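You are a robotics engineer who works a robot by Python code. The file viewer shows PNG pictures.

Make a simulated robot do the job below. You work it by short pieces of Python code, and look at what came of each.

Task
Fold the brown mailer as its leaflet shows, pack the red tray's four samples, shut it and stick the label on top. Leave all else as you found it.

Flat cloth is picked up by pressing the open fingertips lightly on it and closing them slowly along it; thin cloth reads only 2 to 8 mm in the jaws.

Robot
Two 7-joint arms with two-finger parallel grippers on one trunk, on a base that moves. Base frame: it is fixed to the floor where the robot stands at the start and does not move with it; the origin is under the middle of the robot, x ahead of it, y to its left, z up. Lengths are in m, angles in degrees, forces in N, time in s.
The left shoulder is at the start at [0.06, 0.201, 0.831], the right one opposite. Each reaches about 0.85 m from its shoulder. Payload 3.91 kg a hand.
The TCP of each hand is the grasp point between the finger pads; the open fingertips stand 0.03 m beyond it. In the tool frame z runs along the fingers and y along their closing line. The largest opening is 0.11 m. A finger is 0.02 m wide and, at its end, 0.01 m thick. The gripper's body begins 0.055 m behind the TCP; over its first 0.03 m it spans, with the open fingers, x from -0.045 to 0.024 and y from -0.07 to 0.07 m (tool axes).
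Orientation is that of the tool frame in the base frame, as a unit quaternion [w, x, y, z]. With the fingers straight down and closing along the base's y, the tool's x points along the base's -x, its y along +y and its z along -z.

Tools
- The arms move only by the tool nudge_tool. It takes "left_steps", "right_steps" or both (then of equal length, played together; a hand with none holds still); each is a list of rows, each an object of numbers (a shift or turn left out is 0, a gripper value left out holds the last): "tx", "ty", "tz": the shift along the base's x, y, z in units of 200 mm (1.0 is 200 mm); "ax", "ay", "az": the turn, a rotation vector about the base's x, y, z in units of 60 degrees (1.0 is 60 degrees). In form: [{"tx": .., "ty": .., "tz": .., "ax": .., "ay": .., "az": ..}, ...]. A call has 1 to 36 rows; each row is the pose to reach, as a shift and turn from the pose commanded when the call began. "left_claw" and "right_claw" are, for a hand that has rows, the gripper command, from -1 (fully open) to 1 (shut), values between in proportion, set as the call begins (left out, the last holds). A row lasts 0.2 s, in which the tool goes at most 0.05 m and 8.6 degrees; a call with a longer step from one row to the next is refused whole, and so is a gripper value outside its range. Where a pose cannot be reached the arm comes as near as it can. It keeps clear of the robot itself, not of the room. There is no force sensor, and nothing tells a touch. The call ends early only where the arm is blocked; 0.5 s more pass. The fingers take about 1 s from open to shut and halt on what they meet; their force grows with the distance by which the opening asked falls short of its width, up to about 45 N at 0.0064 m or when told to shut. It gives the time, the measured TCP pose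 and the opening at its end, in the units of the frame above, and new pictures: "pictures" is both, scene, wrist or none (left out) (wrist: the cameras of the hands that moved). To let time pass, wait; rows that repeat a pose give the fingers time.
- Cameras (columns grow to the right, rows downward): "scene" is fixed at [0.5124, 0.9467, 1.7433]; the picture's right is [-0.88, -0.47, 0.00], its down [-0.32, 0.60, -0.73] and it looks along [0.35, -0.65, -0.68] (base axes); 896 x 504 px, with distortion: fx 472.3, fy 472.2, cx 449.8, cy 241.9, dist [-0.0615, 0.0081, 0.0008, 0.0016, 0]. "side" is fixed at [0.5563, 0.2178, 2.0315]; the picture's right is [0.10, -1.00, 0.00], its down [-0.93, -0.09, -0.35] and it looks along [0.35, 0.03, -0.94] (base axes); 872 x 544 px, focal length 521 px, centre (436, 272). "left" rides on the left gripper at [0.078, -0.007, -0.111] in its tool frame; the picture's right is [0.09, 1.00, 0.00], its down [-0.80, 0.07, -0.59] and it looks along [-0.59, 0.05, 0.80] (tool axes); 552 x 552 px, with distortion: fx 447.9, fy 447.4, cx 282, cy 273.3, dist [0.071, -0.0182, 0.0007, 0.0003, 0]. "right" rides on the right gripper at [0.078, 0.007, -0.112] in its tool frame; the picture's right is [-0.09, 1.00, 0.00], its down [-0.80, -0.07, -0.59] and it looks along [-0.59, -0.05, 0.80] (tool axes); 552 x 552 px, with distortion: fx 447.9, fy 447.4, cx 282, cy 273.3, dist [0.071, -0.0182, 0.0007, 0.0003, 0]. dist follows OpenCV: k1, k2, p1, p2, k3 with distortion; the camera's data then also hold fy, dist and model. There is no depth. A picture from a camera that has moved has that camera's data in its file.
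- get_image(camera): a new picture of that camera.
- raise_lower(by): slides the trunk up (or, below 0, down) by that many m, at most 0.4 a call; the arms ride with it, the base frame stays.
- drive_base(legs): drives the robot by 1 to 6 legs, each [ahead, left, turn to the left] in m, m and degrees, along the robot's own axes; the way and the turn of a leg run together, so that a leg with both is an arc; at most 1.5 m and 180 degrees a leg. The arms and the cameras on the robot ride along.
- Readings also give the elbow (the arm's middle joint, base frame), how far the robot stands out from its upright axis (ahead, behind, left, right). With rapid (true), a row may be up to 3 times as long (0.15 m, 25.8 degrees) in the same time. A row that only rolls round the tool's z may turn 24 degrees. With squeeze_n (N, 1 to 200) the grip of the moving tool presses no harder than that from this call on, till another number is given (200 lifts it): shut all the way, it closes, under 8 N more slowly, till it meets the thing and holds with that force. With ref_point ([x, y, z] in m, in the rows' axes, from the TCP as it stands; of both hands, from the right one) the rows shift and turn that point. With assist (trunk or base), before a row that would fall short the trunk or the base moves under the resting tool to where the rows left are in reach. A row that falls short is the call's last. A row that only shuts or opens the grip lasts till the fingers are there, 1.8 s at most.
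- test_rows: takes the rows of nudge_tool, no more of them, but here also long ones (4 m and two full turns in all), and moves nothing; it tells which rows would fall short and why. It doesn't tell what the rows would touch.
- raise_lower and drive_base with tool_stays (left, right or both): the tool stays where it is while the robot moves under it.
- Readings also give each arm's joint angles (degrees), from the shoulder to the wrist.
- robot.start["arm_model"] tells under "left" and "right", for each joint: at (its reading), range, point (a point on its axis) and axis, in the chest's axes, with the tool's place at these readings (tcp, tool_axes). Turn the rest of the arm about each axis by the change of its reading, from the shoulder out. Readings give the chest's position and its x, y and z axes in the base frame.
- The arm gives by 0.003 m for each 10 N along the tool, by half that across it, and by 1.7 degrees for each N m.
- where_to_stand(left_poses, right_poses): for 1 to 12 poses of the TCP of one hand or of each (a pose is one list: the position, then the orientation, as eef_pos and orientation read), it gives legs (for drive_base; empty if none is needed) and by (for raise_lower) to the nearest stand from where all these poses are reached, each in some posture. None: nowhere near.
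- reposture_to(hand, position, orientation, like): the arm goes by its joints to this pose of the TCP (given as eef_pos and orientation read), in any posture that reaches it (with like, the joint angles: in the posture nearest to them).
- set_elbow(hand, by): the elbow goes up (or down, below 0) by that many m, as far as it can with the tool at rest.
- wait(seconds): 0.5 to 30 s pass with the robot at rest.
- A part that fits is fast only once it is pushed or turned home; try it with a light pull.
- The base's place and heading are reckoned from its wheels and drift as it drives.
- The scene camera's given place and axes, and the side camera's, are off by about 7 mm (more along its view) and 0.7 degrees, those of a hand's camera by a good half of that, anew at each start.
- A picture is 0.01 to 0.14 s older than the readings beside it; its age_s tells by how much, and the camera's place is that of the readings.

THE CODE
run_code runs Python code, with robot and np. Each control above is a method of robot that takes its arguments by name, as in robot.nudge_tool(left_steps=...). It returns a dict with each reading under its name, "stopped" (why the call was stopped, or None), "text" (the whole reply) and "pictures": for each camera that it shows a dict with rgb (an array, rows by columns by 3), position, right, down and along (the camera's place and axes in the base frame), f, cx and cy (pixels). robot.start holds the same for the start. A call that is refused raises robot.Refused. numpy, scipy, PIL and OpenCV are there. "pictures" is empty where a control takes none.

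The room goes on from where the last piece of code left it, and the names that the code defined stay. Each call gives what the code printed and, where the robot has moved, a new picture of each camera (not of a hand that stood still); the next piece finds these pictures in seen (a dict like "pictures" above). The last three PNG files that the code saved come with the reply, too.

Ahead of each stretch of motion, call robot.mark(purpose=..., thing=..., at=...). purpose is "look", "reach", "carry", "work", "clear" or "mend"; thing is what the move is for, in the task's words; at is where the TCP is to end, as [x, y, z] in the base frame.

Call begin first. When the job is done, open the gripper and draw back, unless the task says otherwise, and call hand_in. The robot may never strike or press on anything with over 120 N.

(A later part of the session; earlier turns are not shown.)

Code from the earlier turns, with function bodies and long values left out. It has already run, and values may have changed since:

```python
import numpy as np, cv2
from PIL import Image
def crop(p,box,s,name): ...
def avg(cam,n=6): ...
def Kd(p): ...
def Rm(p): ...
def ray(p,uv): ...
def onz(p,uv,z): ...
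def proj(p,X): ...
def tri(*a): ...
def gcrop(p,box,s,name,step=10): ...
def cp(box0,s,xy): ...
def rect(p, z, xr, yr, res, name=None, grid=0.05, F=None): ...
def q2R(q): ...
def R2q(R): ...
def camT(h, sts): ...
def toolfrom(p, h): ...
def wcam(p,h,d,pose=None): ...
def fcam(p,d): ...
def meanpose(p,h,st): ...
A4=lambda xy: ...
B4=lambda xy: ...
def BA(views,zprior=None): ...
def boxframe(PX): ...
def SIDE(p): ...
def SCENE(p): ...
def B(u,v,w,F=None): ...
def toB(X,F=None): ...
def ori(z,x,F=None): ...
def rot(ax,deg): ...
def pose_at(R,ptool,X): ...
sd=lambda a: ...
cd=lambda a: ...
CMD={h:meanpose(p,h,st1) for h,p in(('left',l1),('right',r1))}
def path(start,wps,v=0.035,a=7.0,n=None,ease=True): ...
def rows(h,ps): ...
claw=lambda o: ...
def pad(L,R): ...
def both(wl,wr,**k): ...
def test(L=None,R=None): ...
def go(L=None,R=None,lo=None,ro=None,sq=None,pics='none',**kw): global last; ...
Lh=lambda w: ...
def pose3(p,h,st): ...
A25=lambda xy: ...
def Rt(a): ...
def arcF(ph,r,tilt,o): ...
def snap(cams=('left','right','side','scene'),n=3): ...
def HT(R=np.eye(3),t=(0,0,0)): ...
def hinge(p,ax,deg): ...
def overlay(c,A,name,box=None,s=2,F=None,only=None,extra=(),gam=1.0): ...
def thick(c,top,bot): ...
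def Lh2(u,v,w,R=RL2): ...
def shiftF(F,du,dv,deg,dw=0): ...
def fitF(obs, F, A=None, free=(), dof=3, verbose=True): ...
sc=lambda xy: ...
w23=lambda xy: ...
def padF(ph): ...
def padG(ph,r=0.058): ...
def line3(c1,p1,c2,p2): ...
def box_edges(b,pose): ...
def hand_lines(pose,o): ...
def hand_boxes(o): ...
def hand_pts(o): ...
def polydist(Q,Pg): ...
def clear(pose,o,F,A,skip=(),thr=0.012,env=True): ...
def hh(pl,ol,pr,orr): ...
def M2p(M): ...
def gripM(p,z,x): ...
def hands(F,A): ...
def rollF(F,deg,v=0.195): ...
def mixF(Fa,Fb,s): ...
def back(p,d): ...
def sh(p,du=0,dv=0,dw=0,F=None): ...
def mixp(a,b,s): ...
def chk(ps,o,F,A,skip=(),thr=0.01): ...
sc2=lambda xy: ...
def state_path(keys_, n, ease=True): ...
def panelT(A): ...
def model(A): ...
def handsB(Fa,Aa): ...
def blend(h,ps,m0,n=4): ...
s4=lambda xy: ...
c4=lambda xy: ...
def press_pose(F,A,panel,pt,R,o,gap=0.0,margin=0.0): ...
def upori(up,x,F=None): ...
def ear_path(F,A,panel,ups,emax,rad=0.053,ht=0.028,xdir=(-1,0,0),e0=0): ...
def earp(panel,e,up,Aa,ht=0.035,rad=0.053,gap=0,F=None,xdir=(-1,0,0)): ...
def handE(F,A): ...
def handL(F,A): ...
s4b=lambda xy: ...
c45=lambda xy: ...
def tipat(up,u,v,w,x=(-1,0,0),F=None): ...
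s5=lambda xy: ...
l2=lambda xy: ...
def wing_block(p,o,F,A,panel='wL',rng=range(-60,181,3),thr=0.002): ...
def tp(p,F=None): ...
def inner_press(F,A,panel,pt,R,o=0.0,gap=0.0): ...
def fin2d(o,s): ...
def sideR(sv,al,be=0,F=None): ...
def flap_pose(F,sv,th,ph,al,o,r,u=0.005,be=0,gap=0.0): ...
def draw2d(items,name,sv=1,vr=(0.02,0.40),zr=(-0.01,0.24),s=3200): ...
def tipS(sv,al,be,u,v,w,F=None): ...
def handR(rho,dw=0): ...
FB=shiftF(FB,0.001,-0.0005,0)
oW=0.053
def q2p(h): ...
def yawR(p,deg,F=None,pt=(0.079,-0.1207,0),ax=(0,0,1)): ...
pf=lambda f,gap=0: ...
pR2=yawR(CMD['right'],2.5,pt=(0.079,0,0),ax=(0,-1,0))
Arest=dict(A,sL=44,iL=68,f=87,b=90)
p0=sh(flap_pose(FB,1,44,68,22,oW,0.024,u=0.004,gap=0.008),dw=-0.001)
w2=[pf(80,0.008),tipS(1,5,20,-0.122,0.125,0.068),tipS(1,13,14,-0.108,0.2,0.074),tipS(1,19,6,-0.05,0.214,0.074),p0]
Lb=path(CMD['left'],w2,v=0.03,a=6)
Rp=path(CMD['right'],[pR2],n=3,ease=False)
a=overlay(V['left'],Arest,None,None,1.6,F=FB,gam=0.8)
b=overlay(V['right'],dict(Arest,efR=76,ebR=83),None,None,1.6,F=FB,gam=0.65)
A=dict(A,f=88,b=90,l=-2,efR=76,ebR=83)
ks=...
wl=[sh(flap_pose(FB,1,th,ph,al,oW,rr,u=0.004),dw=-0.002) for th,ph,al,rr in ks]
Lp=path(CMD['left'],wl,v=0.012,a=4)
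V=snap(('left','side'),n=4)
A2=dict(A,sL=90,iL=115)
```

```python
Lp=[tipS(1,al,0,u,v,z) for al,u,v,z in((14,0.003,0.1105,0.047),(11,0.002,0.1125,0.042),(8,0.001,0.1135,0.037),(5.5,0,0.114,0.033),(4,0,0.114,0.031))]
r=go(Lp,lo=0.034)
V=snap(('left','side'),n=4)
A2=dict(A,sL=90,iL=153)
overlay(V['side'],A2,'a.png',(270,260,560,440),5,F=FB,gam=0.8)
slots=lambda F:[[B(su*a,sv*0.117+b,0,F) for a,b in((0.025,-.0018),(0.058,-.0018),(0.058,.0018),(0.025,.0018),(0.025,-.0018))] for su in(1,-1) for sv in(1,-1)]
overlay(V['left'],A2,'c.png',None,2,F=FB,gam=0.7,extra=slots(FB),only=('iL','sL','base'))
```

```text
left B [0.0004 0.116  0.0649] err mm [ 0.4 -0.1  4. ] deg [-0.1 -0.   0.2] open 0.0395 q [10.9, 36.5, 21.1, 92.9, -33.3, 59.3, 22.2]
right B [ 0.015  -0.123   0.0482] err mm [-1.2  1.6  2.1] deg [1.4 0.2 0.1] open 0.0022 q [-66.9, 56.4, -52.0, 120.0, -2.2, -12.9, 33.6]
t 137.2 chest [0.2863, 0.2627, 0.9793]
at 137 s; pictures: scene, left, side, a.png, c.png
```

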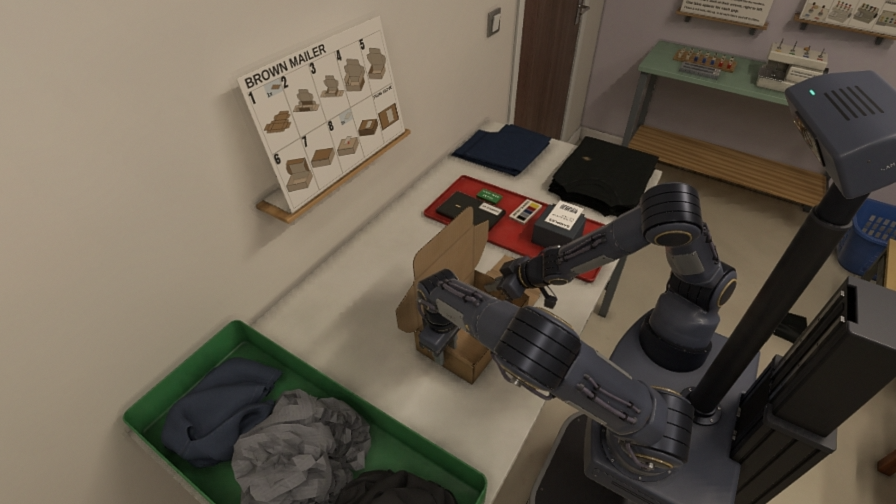

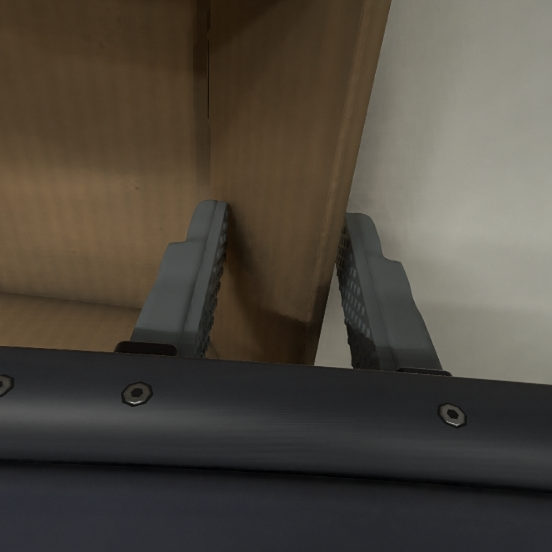

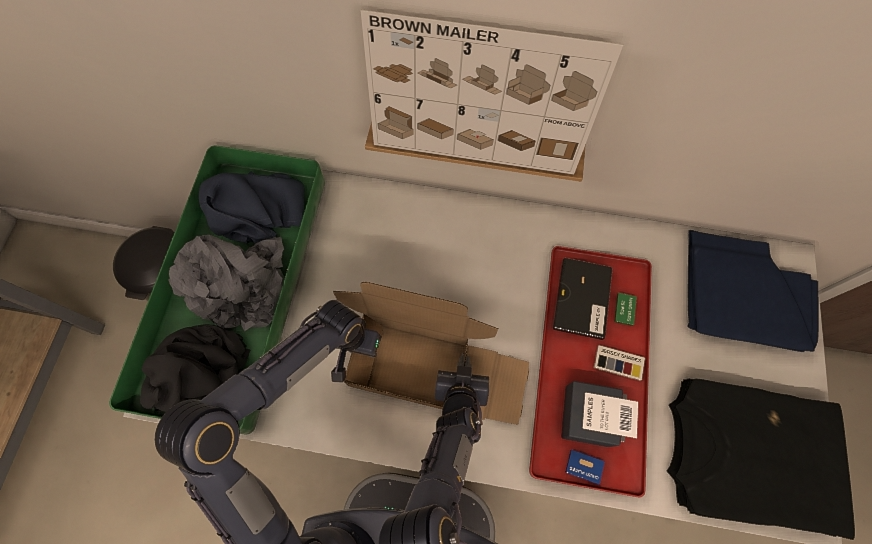

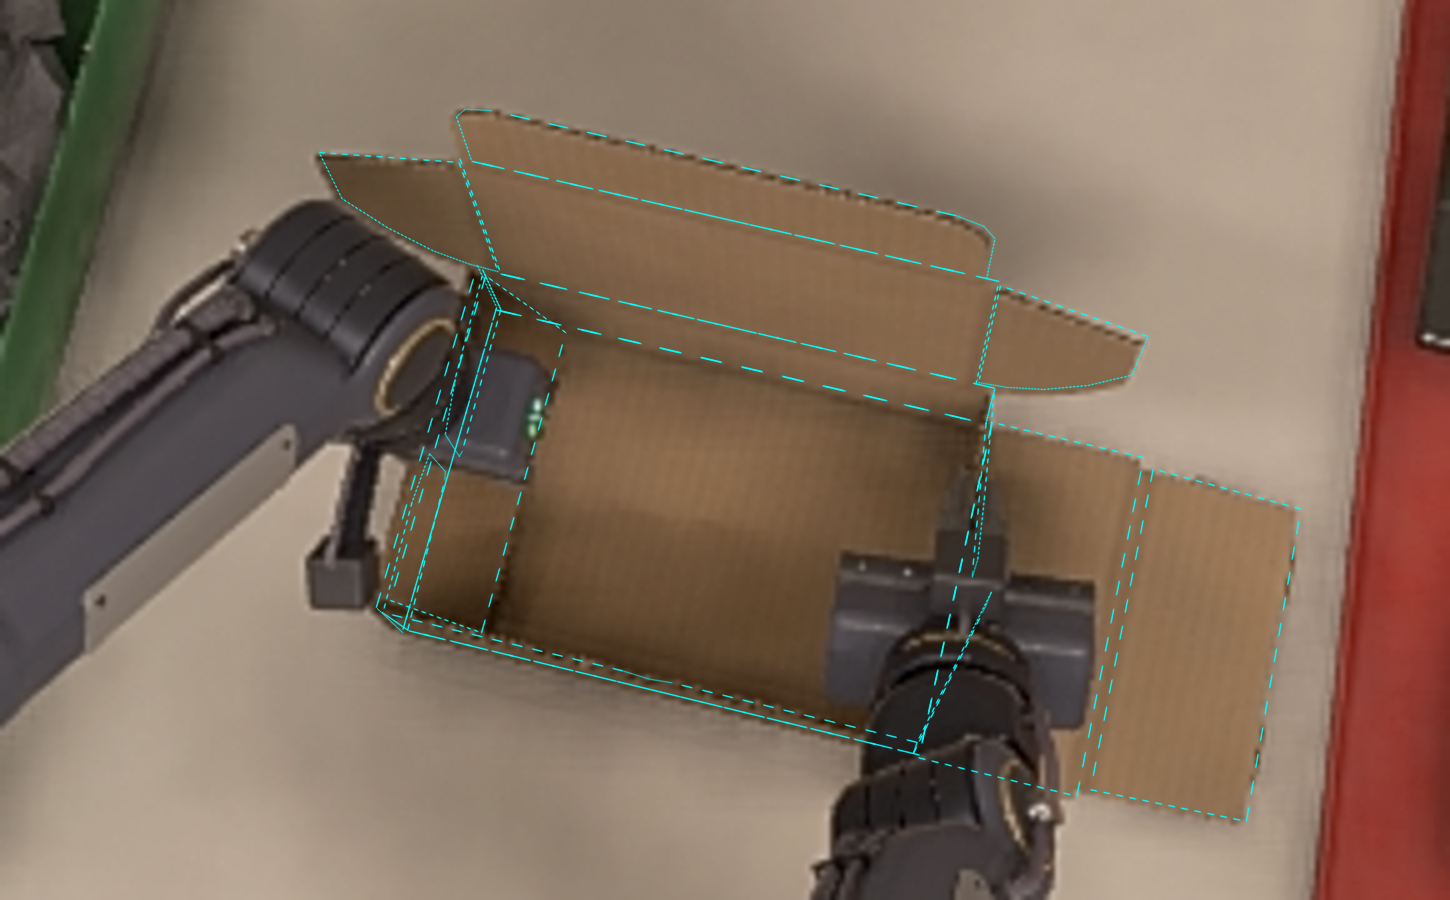

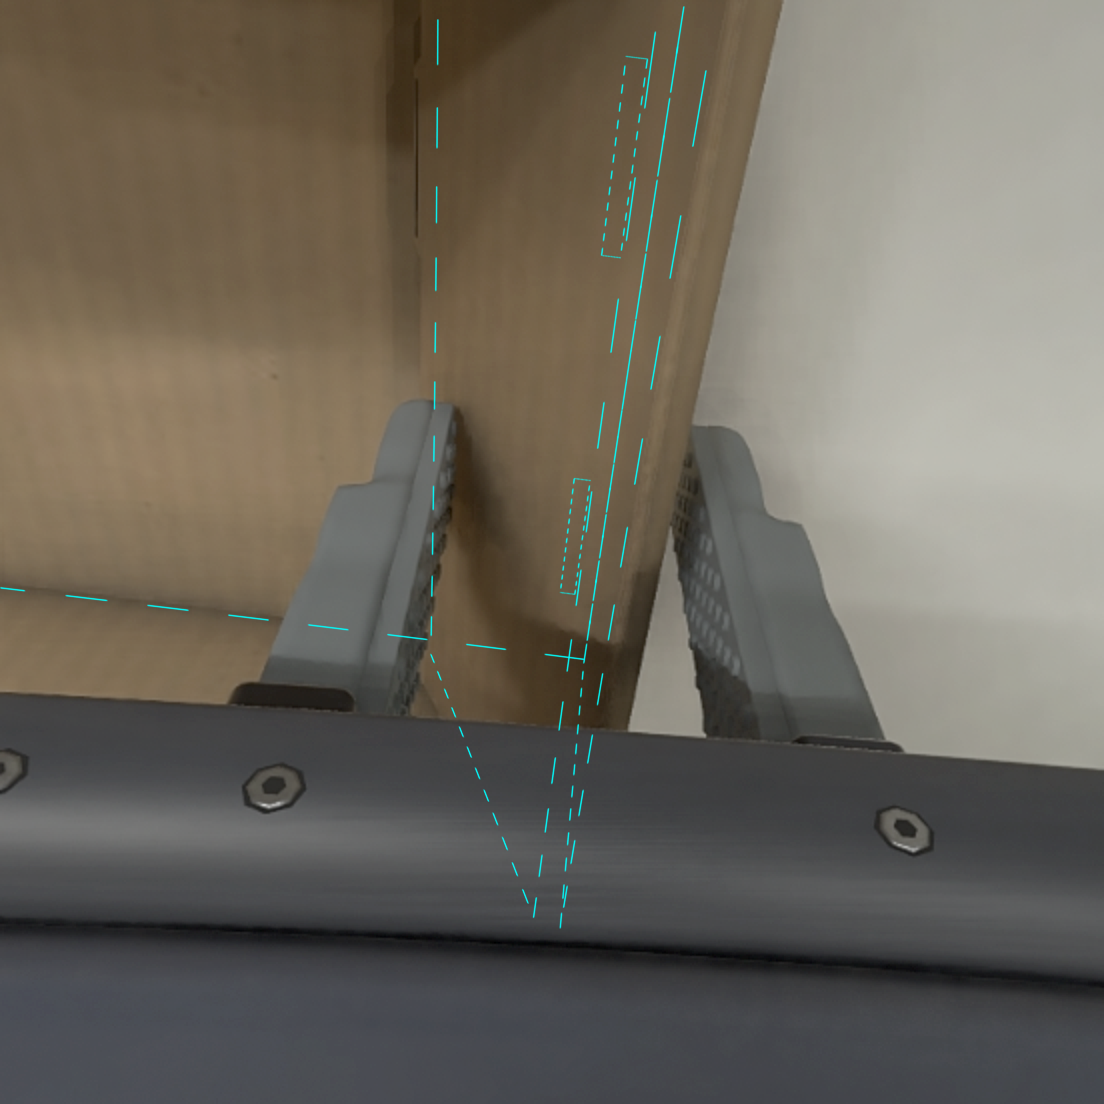

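```python
g=robot.get_image(camera='left'); print(g.keys()); print(g['text'][:600])
V=snap(n=8)
A2=dict(A,sL=88,iL=150)
a=overlay(V['scene'],None,None,(400,300,520,400),8,F=FB,gam=0.6); b=overlay(V['scene'],A2,None,(400,300,520,400),8,F=FB,gam=0.6,extra=hand_lines(q2p('left'),0.0395)[-48:])
Image.fromarray(np.hstack([a,b])).save('a.png')
overlay(V['left'],A2,'c.png',(150,0,430,380),3.2,F=FB,gam=0.6,only=('iL','sL','ebL','efL'))
```

```text
dict_keys(['stopped', 'text', 'taken', 'pictures'])
taken
at 137 s; pictures: a.png, c.png
```

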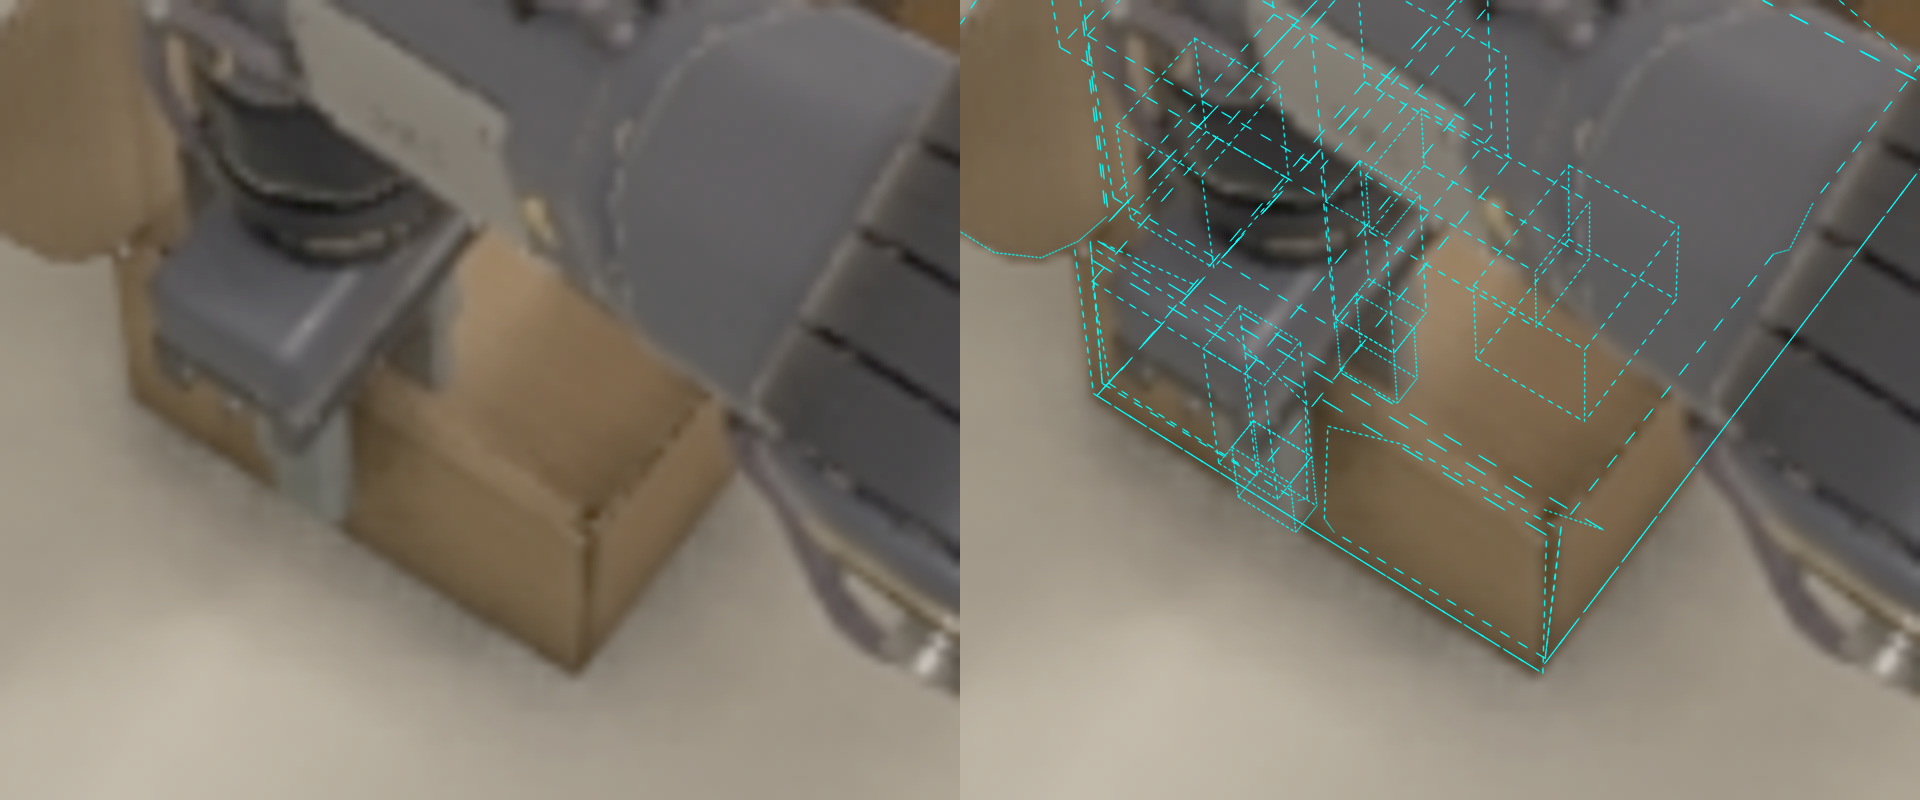

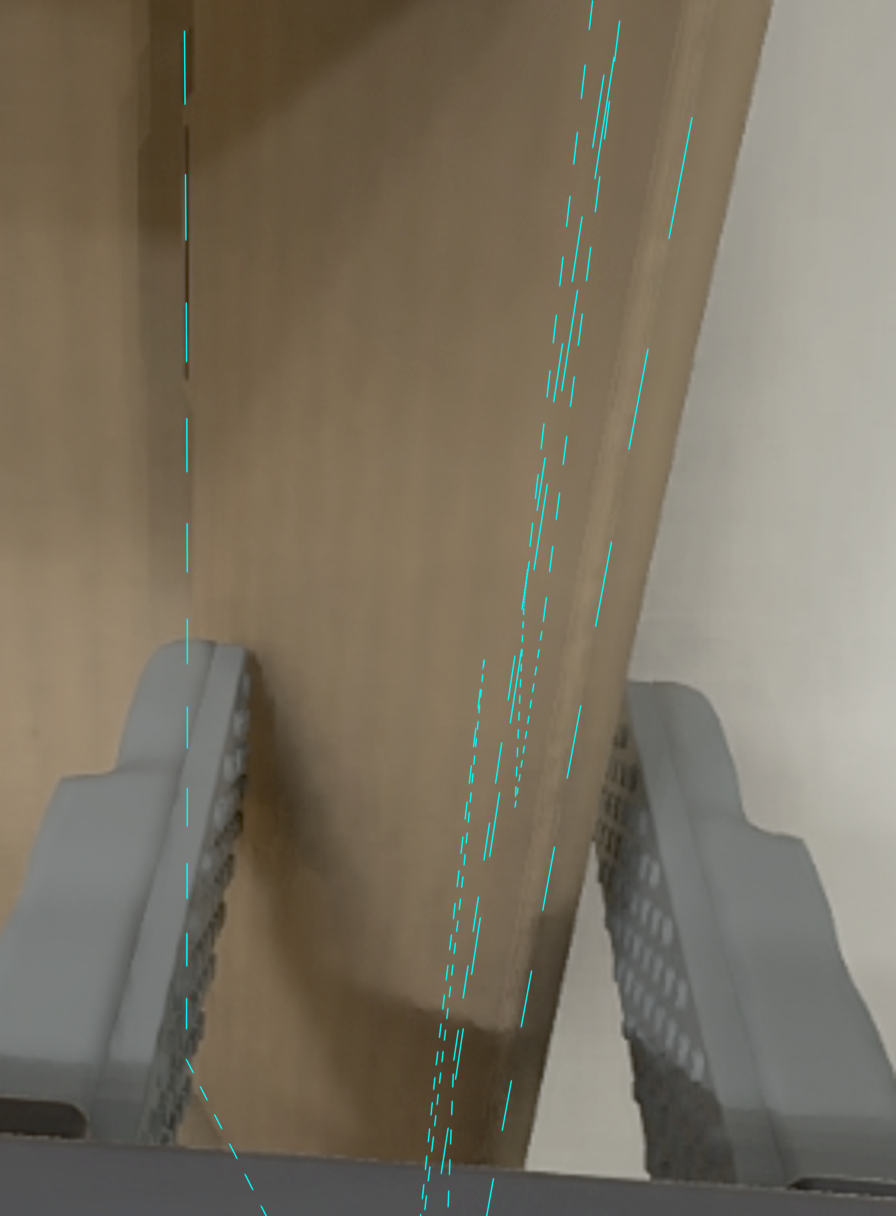

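```python
Lp=[tipS(1,al,0,0,v,z) for al,v,z in((3,0.1165,0.029),(2,0.119,0.027),(0.7,0.1205,0.025),(0,0.121,0.024))]
r=go(Lp,lo=0,sq=25); print(r['text'])
print({k:v for k,v in r.items() if k not in('text','pictures')}.keys())
```

```text
left B [-0.0002  0.1213  0.059 ] err mm [-0.2  0.3  5. ] deg [-0.1 -0.  -0.1] open 0.0144 q [8.3, 37.2, 18.8, 93.2, -36.8, 59.6, 24.9]
right B [ 0.0161 -0.123   0.0493] err mm [-0.1  1.5  3.2] deg [1.5 0.4 0.4] open 0.0022 q [-66.8, 56.3, -51.9, 120.0, -2.3, -12.9, 33.6]
t 138.5 chest [0.2862, 0.2627, 0.9793]
time: 138.5
left_eef_pos: [0.7959, 0.4196, 0.86]
left_orientation: [0.0, 0.067, 0.998, -0.001]
left_opening: 0.0144
left_joint angles: [8.3, 37.2, 18.8, 93.2, -36.8, 59.6, 24.9]
left_elbow: [0.5695, 0.564, 1.2213]
right_eef_pos: [0.7796, 0.1753, 0.8503]
right_orientation: [0.391, 0.006, 0.921, -0.011]
right_opening: 0.0022
right_joint angles: [-66.8, 56.3, -51.9, 120.0, -2.3, -12.9, 33.6]
right_elbow: [0.4487, 0.2259, 1.2431]
left joints allow a turn about the tool's z of: [210.0, -200.0]
trunk travel left (down, up): [-0.424, 0.166]
robot x, y, heading: [0.2843, 0.2602, -3.9]
stands out: [0.554, 0.287, 0.397, 0.294]
chest position: [0.2862, 0.2627, 0.9793]
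chest axes: [[0.9975, -0.071, -0.0014], [0.071, 0.9975, -0.0007], [0.0015, 0.0006, 1.0]]
dict_keys(['stopped', 'time', 'left_eef_pos', 'left_orientation', 'left_opening', 'left_joint angles', 'left_elbow', 'right_eef_pos', 'right_orientation', 'right_opening', 'right_joint angles', 'right_elbow', "left joints allow a turn about the tool's z of", 'trunk travel left (down, up)', 'robot x, y, heading', 'stands out', 'chest position', 'chest axes'])
at 139 s; pictures: scene, left, side
```

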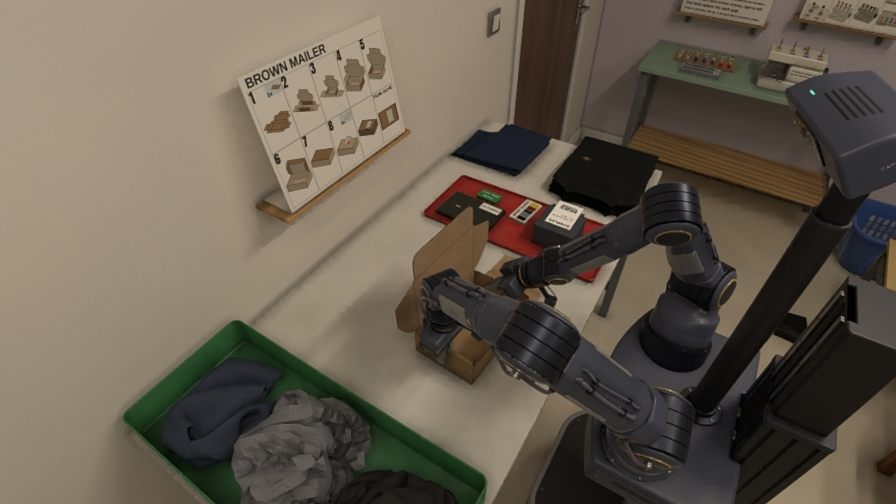

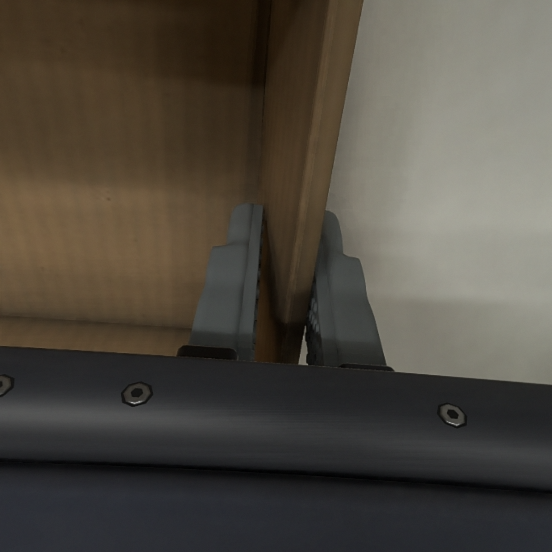

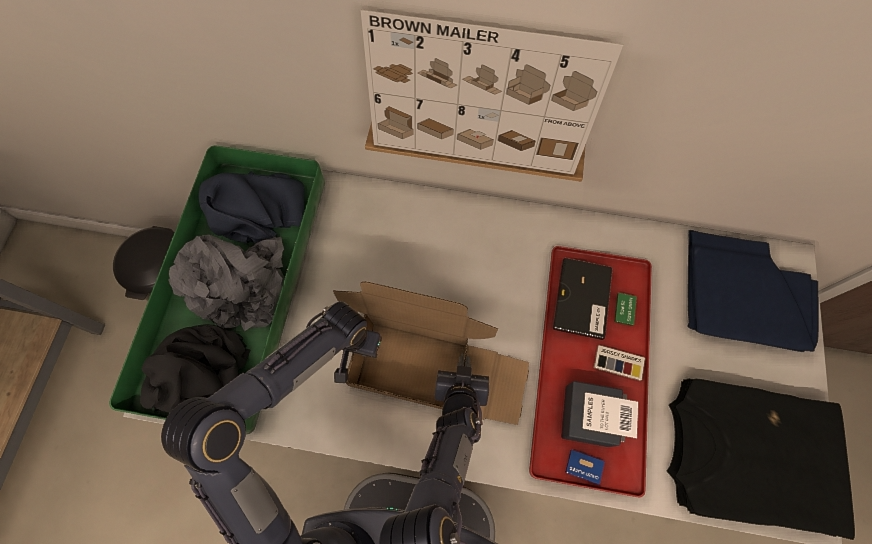

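```python
V=snap(n=10)
A2=dict(A,sL=90,iL=176)
a=overlay(V['left'],None,None,(200,0,400,380),3.4,F=FB,gam=0.55)
b=overlay(V['left'],A2,None,(200,0,400,380),3.4,F=FB,gam=0.55,only=('iL','sL'),extra=slots(FB))
Image.fromarray(np.hstack([a,b])).save('c.png')
a=overlay(V['scene'],None,None,(400,320,510,400),9,F=FB,gam=0.6); b=overlay(V['side'],None,None,(330,310,410,400),8,F=FB,gam=0.5)
Image.fromarray(np.hstack([a,b])).save('a.png')
```

```text
at 140 s; pictures: c.png, a.png
```

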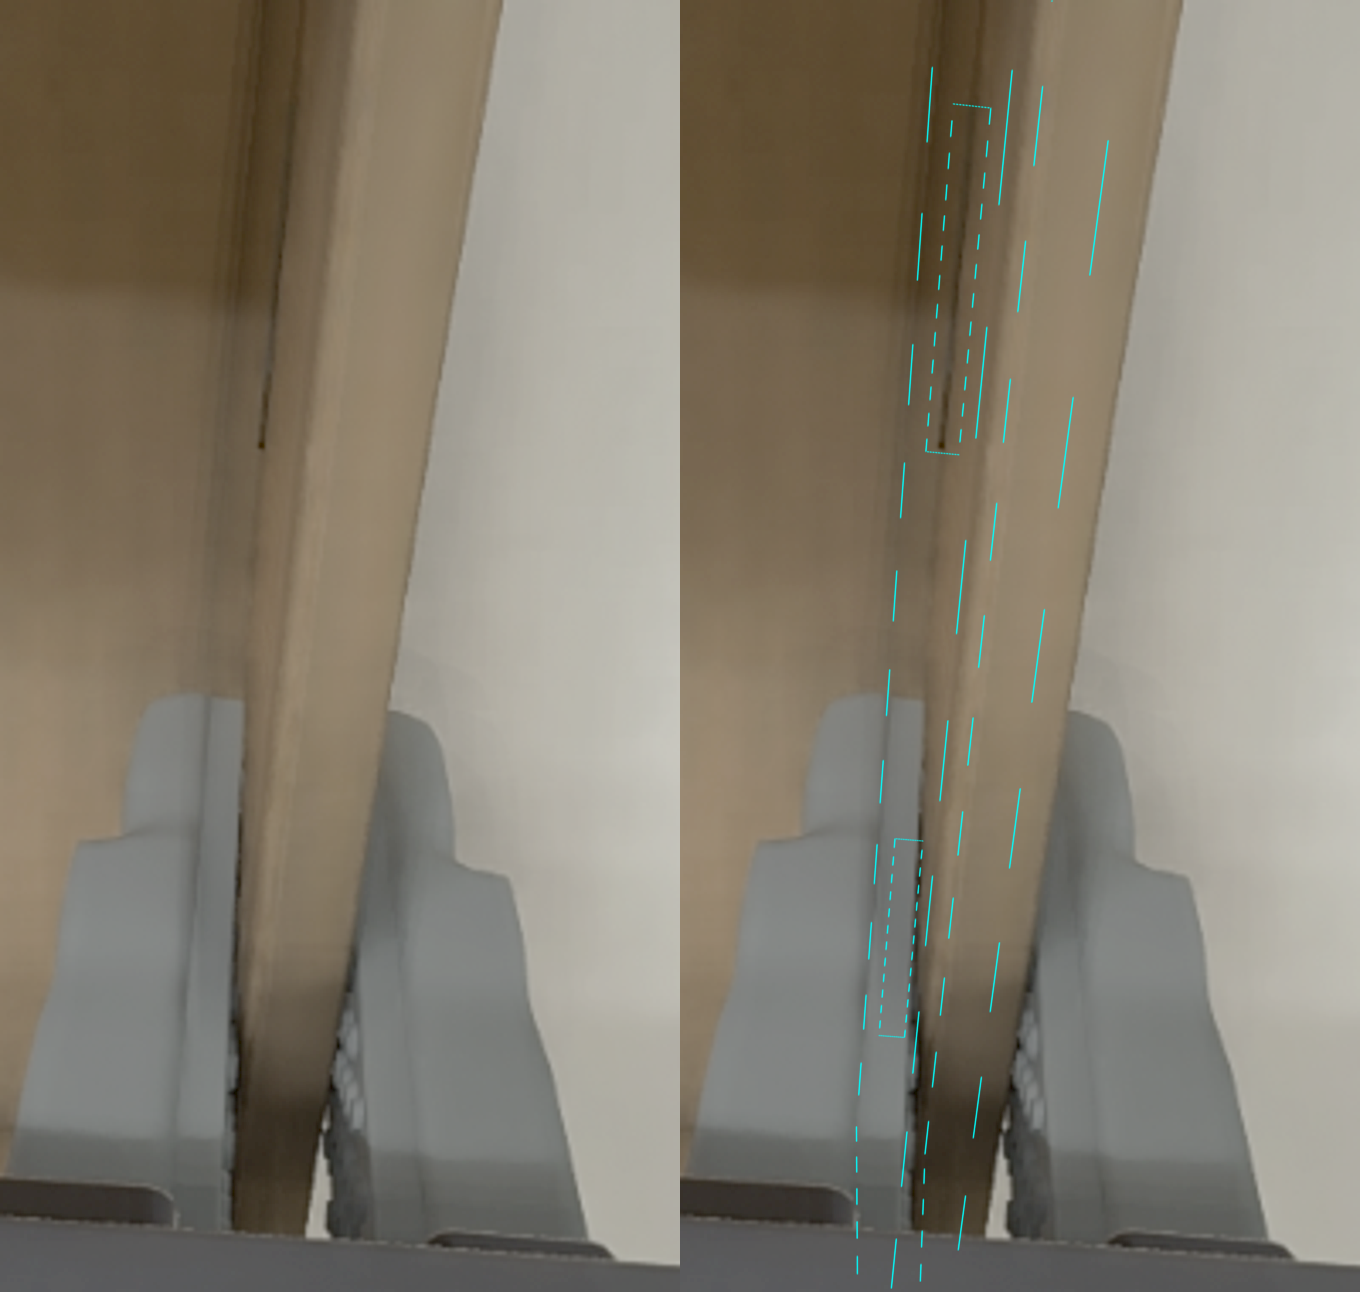

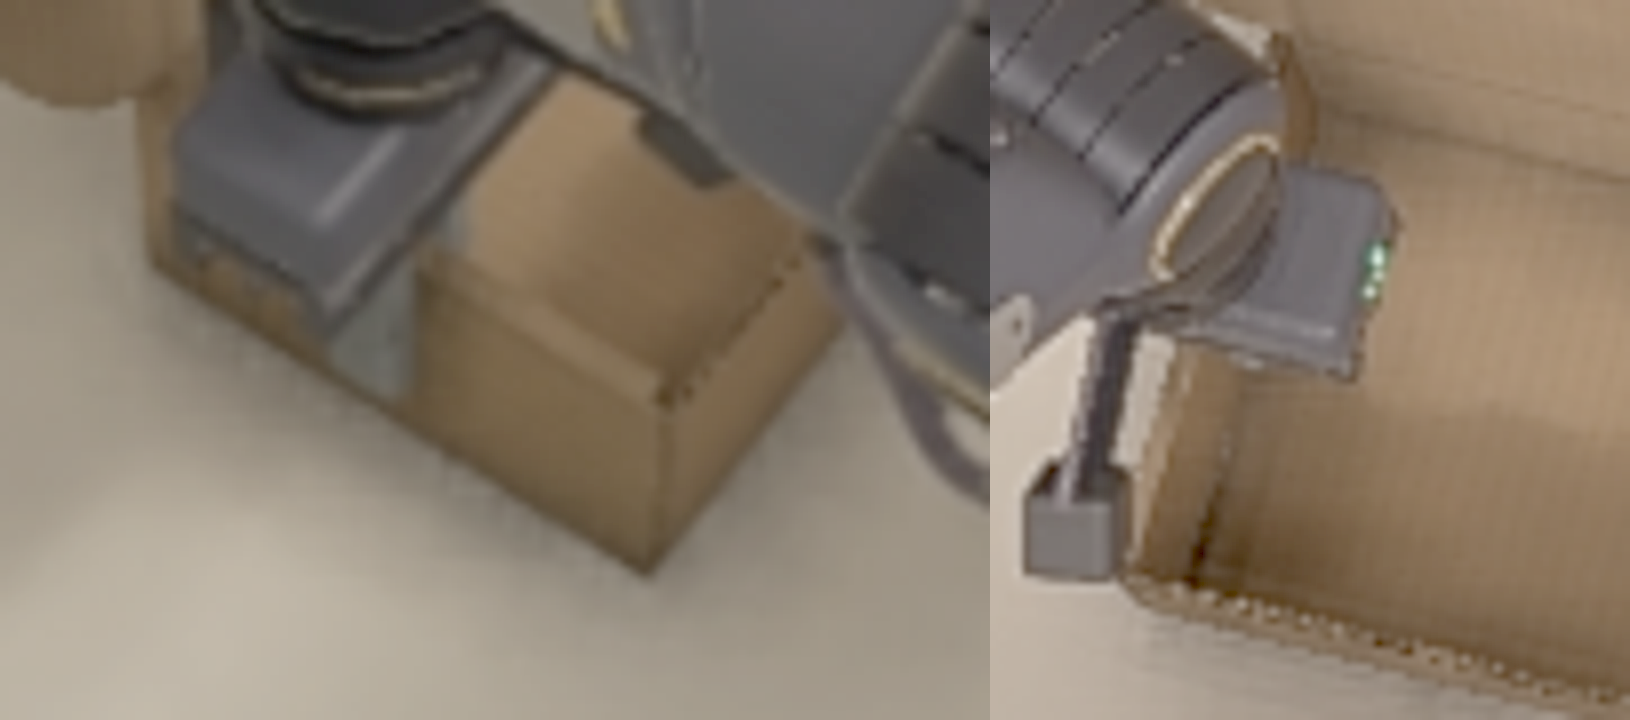

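```python
p0=CMD['left']
robot.mark(purpose='work',thing='left inner wall, pressed down so its tabs seat',at=sh(p0,dw=-0.005)[1].tolist())
r=go([sh(p0,dw=-0.0025),sh(p0,dw=-0.005)]); print(r['text'][:200]); print([k for k in r])
V=snap(('left',),n=10)
a=overlay(V['left'],None,None,(200,0,400,380),3.4,F=FB,gam=0.55)
b=overlay(V['left'],dict(A,sL=90,iL=180),None,(200,0,400,380),3.4,F=FB,gam=0.55,only=('iL','sL'),extra=slots(FB))
Image.fromarray(np.hstack([a,b])).save('c.png')
```

```text
left B [0.0004 0.1219 0.0567] err mm [0.4 0.9 7.7] deg [-0.   0.2 -0.2] open 0.0083 q [8.3, 37.4, 18.7, 93.0, -36.9, 59.9, 24.8]
right B [ 0.0161 -0.1246  0.0482] err mm [-0.1 -0.   2.1] deg [ 1.5  0.2 -0. ] open 0.0026 q [-66.9, 56.6, -52.1, 120.0, -2.1, -12.9, 33.7]
t 140.8 chest [0.2852, 0.2621, 0.9804]
time: 140.8
left_eef_pos: [0.7966, 0.4202, 0.8577]
left_orientation: [-0.002, 0.068, 0.998, 0.0]
left_opening: 0.0083
left_joint angles: [8.3, 37.4, 18.7, 93.0, -36.9, 59.9, 24.8]
left_elbow: [0.5696,
['stopped', 'text', 'time', 'left_eef_pos', 'left_orientation', 'left_opening', 'left_joint angles', 'left_elbow', 'right_eef_pos', 'right_orientation', 'right_opening', 'right_joint angles', 'right_elbow', "left joints allow a turn about the tool's z of", 'trunk travel left (down, up)', 'robot x, y, heading', 'stands out', 'chest position', 'chest axes', 'pictures']
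at 141 s; pictures: scene, left, side, c.png
```

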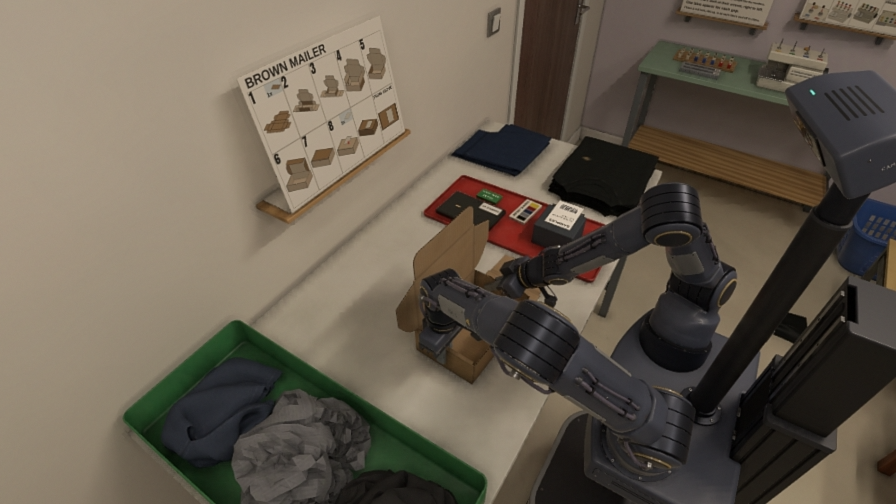

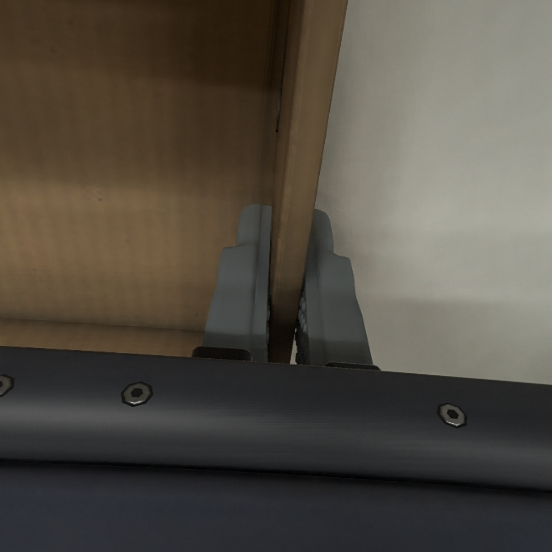

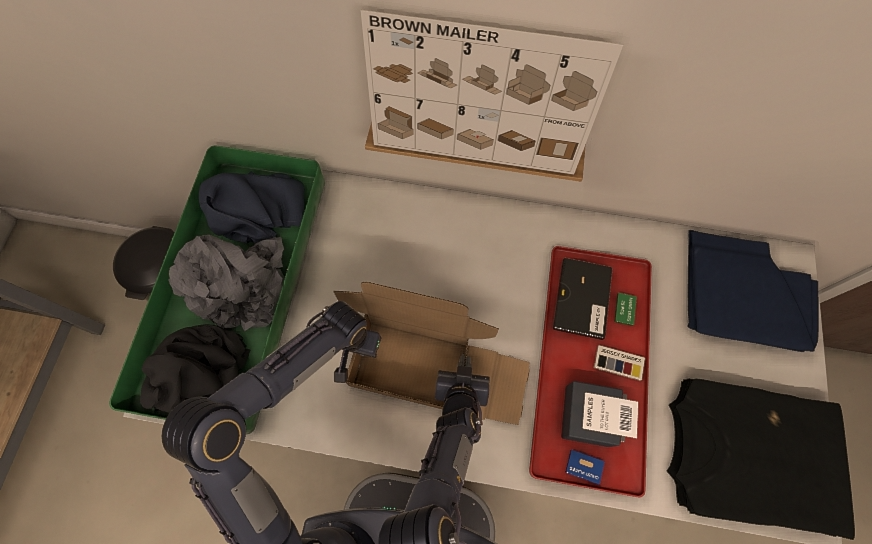

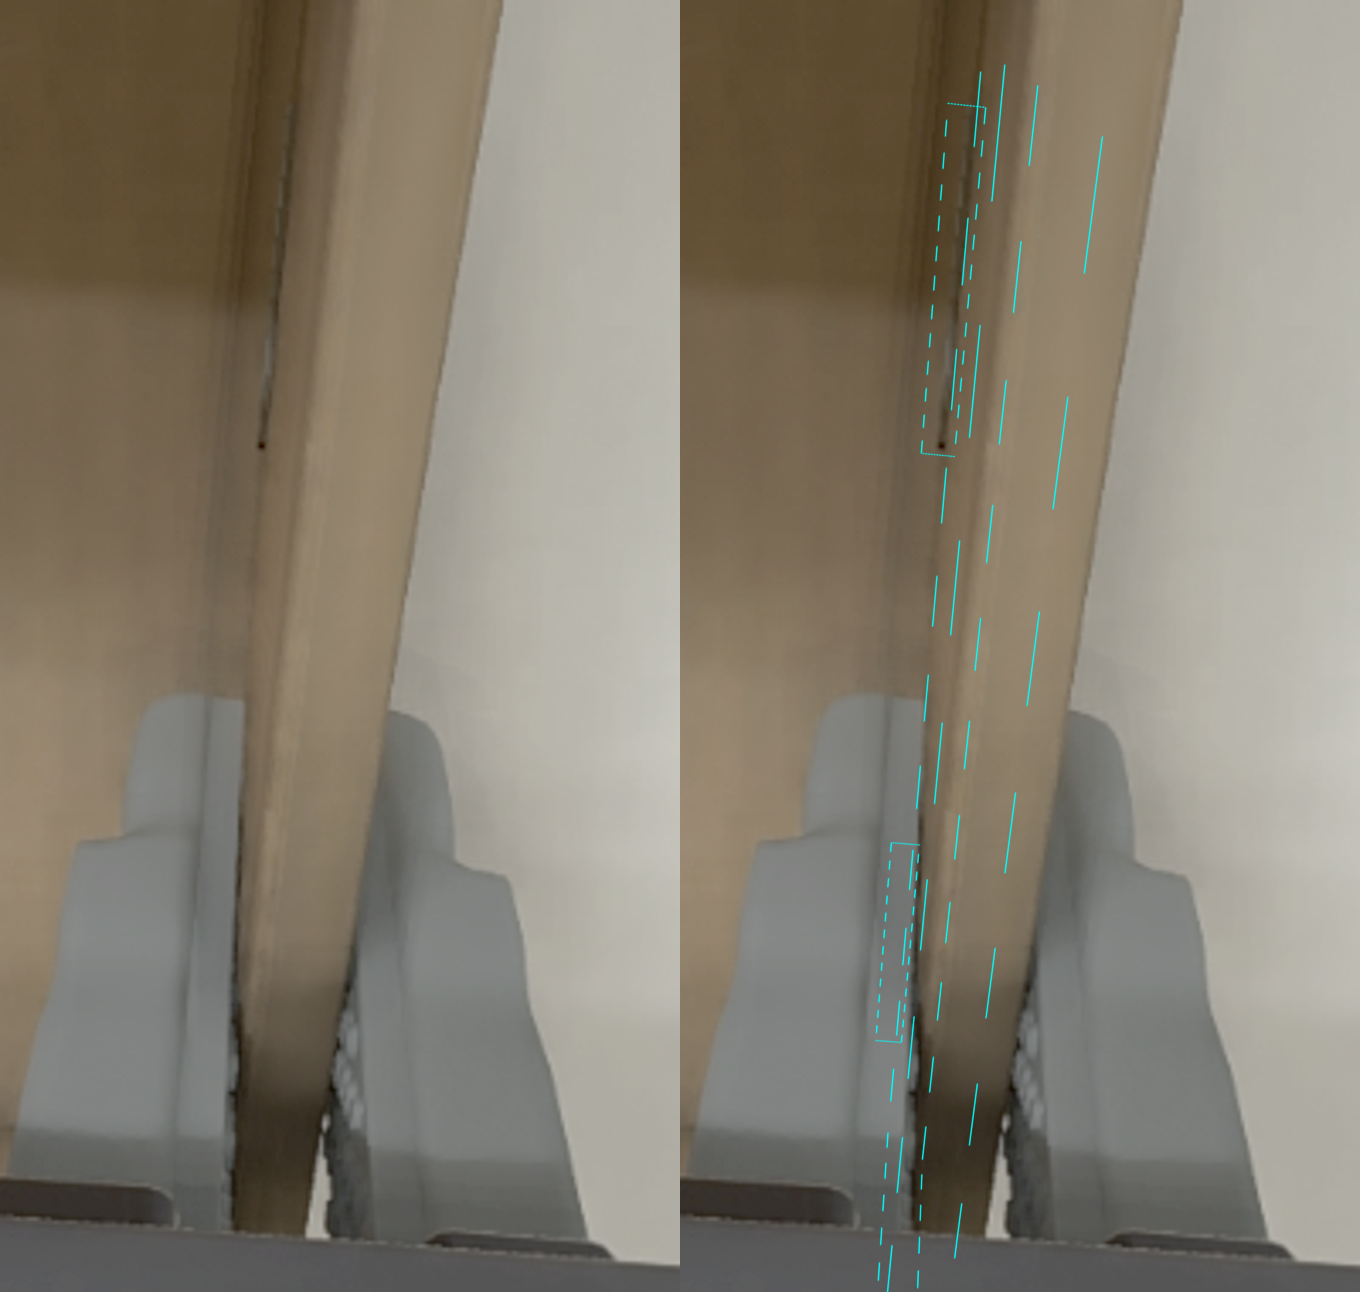

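```python
robot.mark(purpose='work',thing='left inner wall: check that its tabs hold',at=sh(p0,dw=0.002)[1].tolist())
r=go([sh(p0,dw=-0.001),sh(p0,dw=0.002),sh(p0,dw=0.003)],lo=0.022)
V=snap(('left','side','scene'),n=10)
a=overlay(V['left'],None,None,(200,0,400,380),3.4,F=FB,gam=0.55)
b=overlay(V['left'],dict(A,sL=90,iL=180),None,(200,0,400,380),3.4,F=FB,gam=0.55,only=('iL','sL'),extra=slots(FB))
Image.fromarray(np.hstack([a,b])).save('c.png')
```

```text
left B [0.0002 0.1205 0.0575] err mm [ 0.2 -0.5  0.5] deg [-0.5  0.1 -0.2] open 0.0228 q [8.5, 36.9, 18.9, 93.4, -36.4, 59.6, 24.5]
right B [ 0.0162 -0.1244  0.0482] err mm [-0.   0.1  2.1] deg [ 1.5  0.2 -0. ] open 0.0026 q [-67.0, 56.5, -52.1, 120.0, -2.0, -12.8, 33.7]
t 141.7 chest [0.2857, 0.2618, 0.9801]
at 142 s; pictures: scene, left, side, c.png
```

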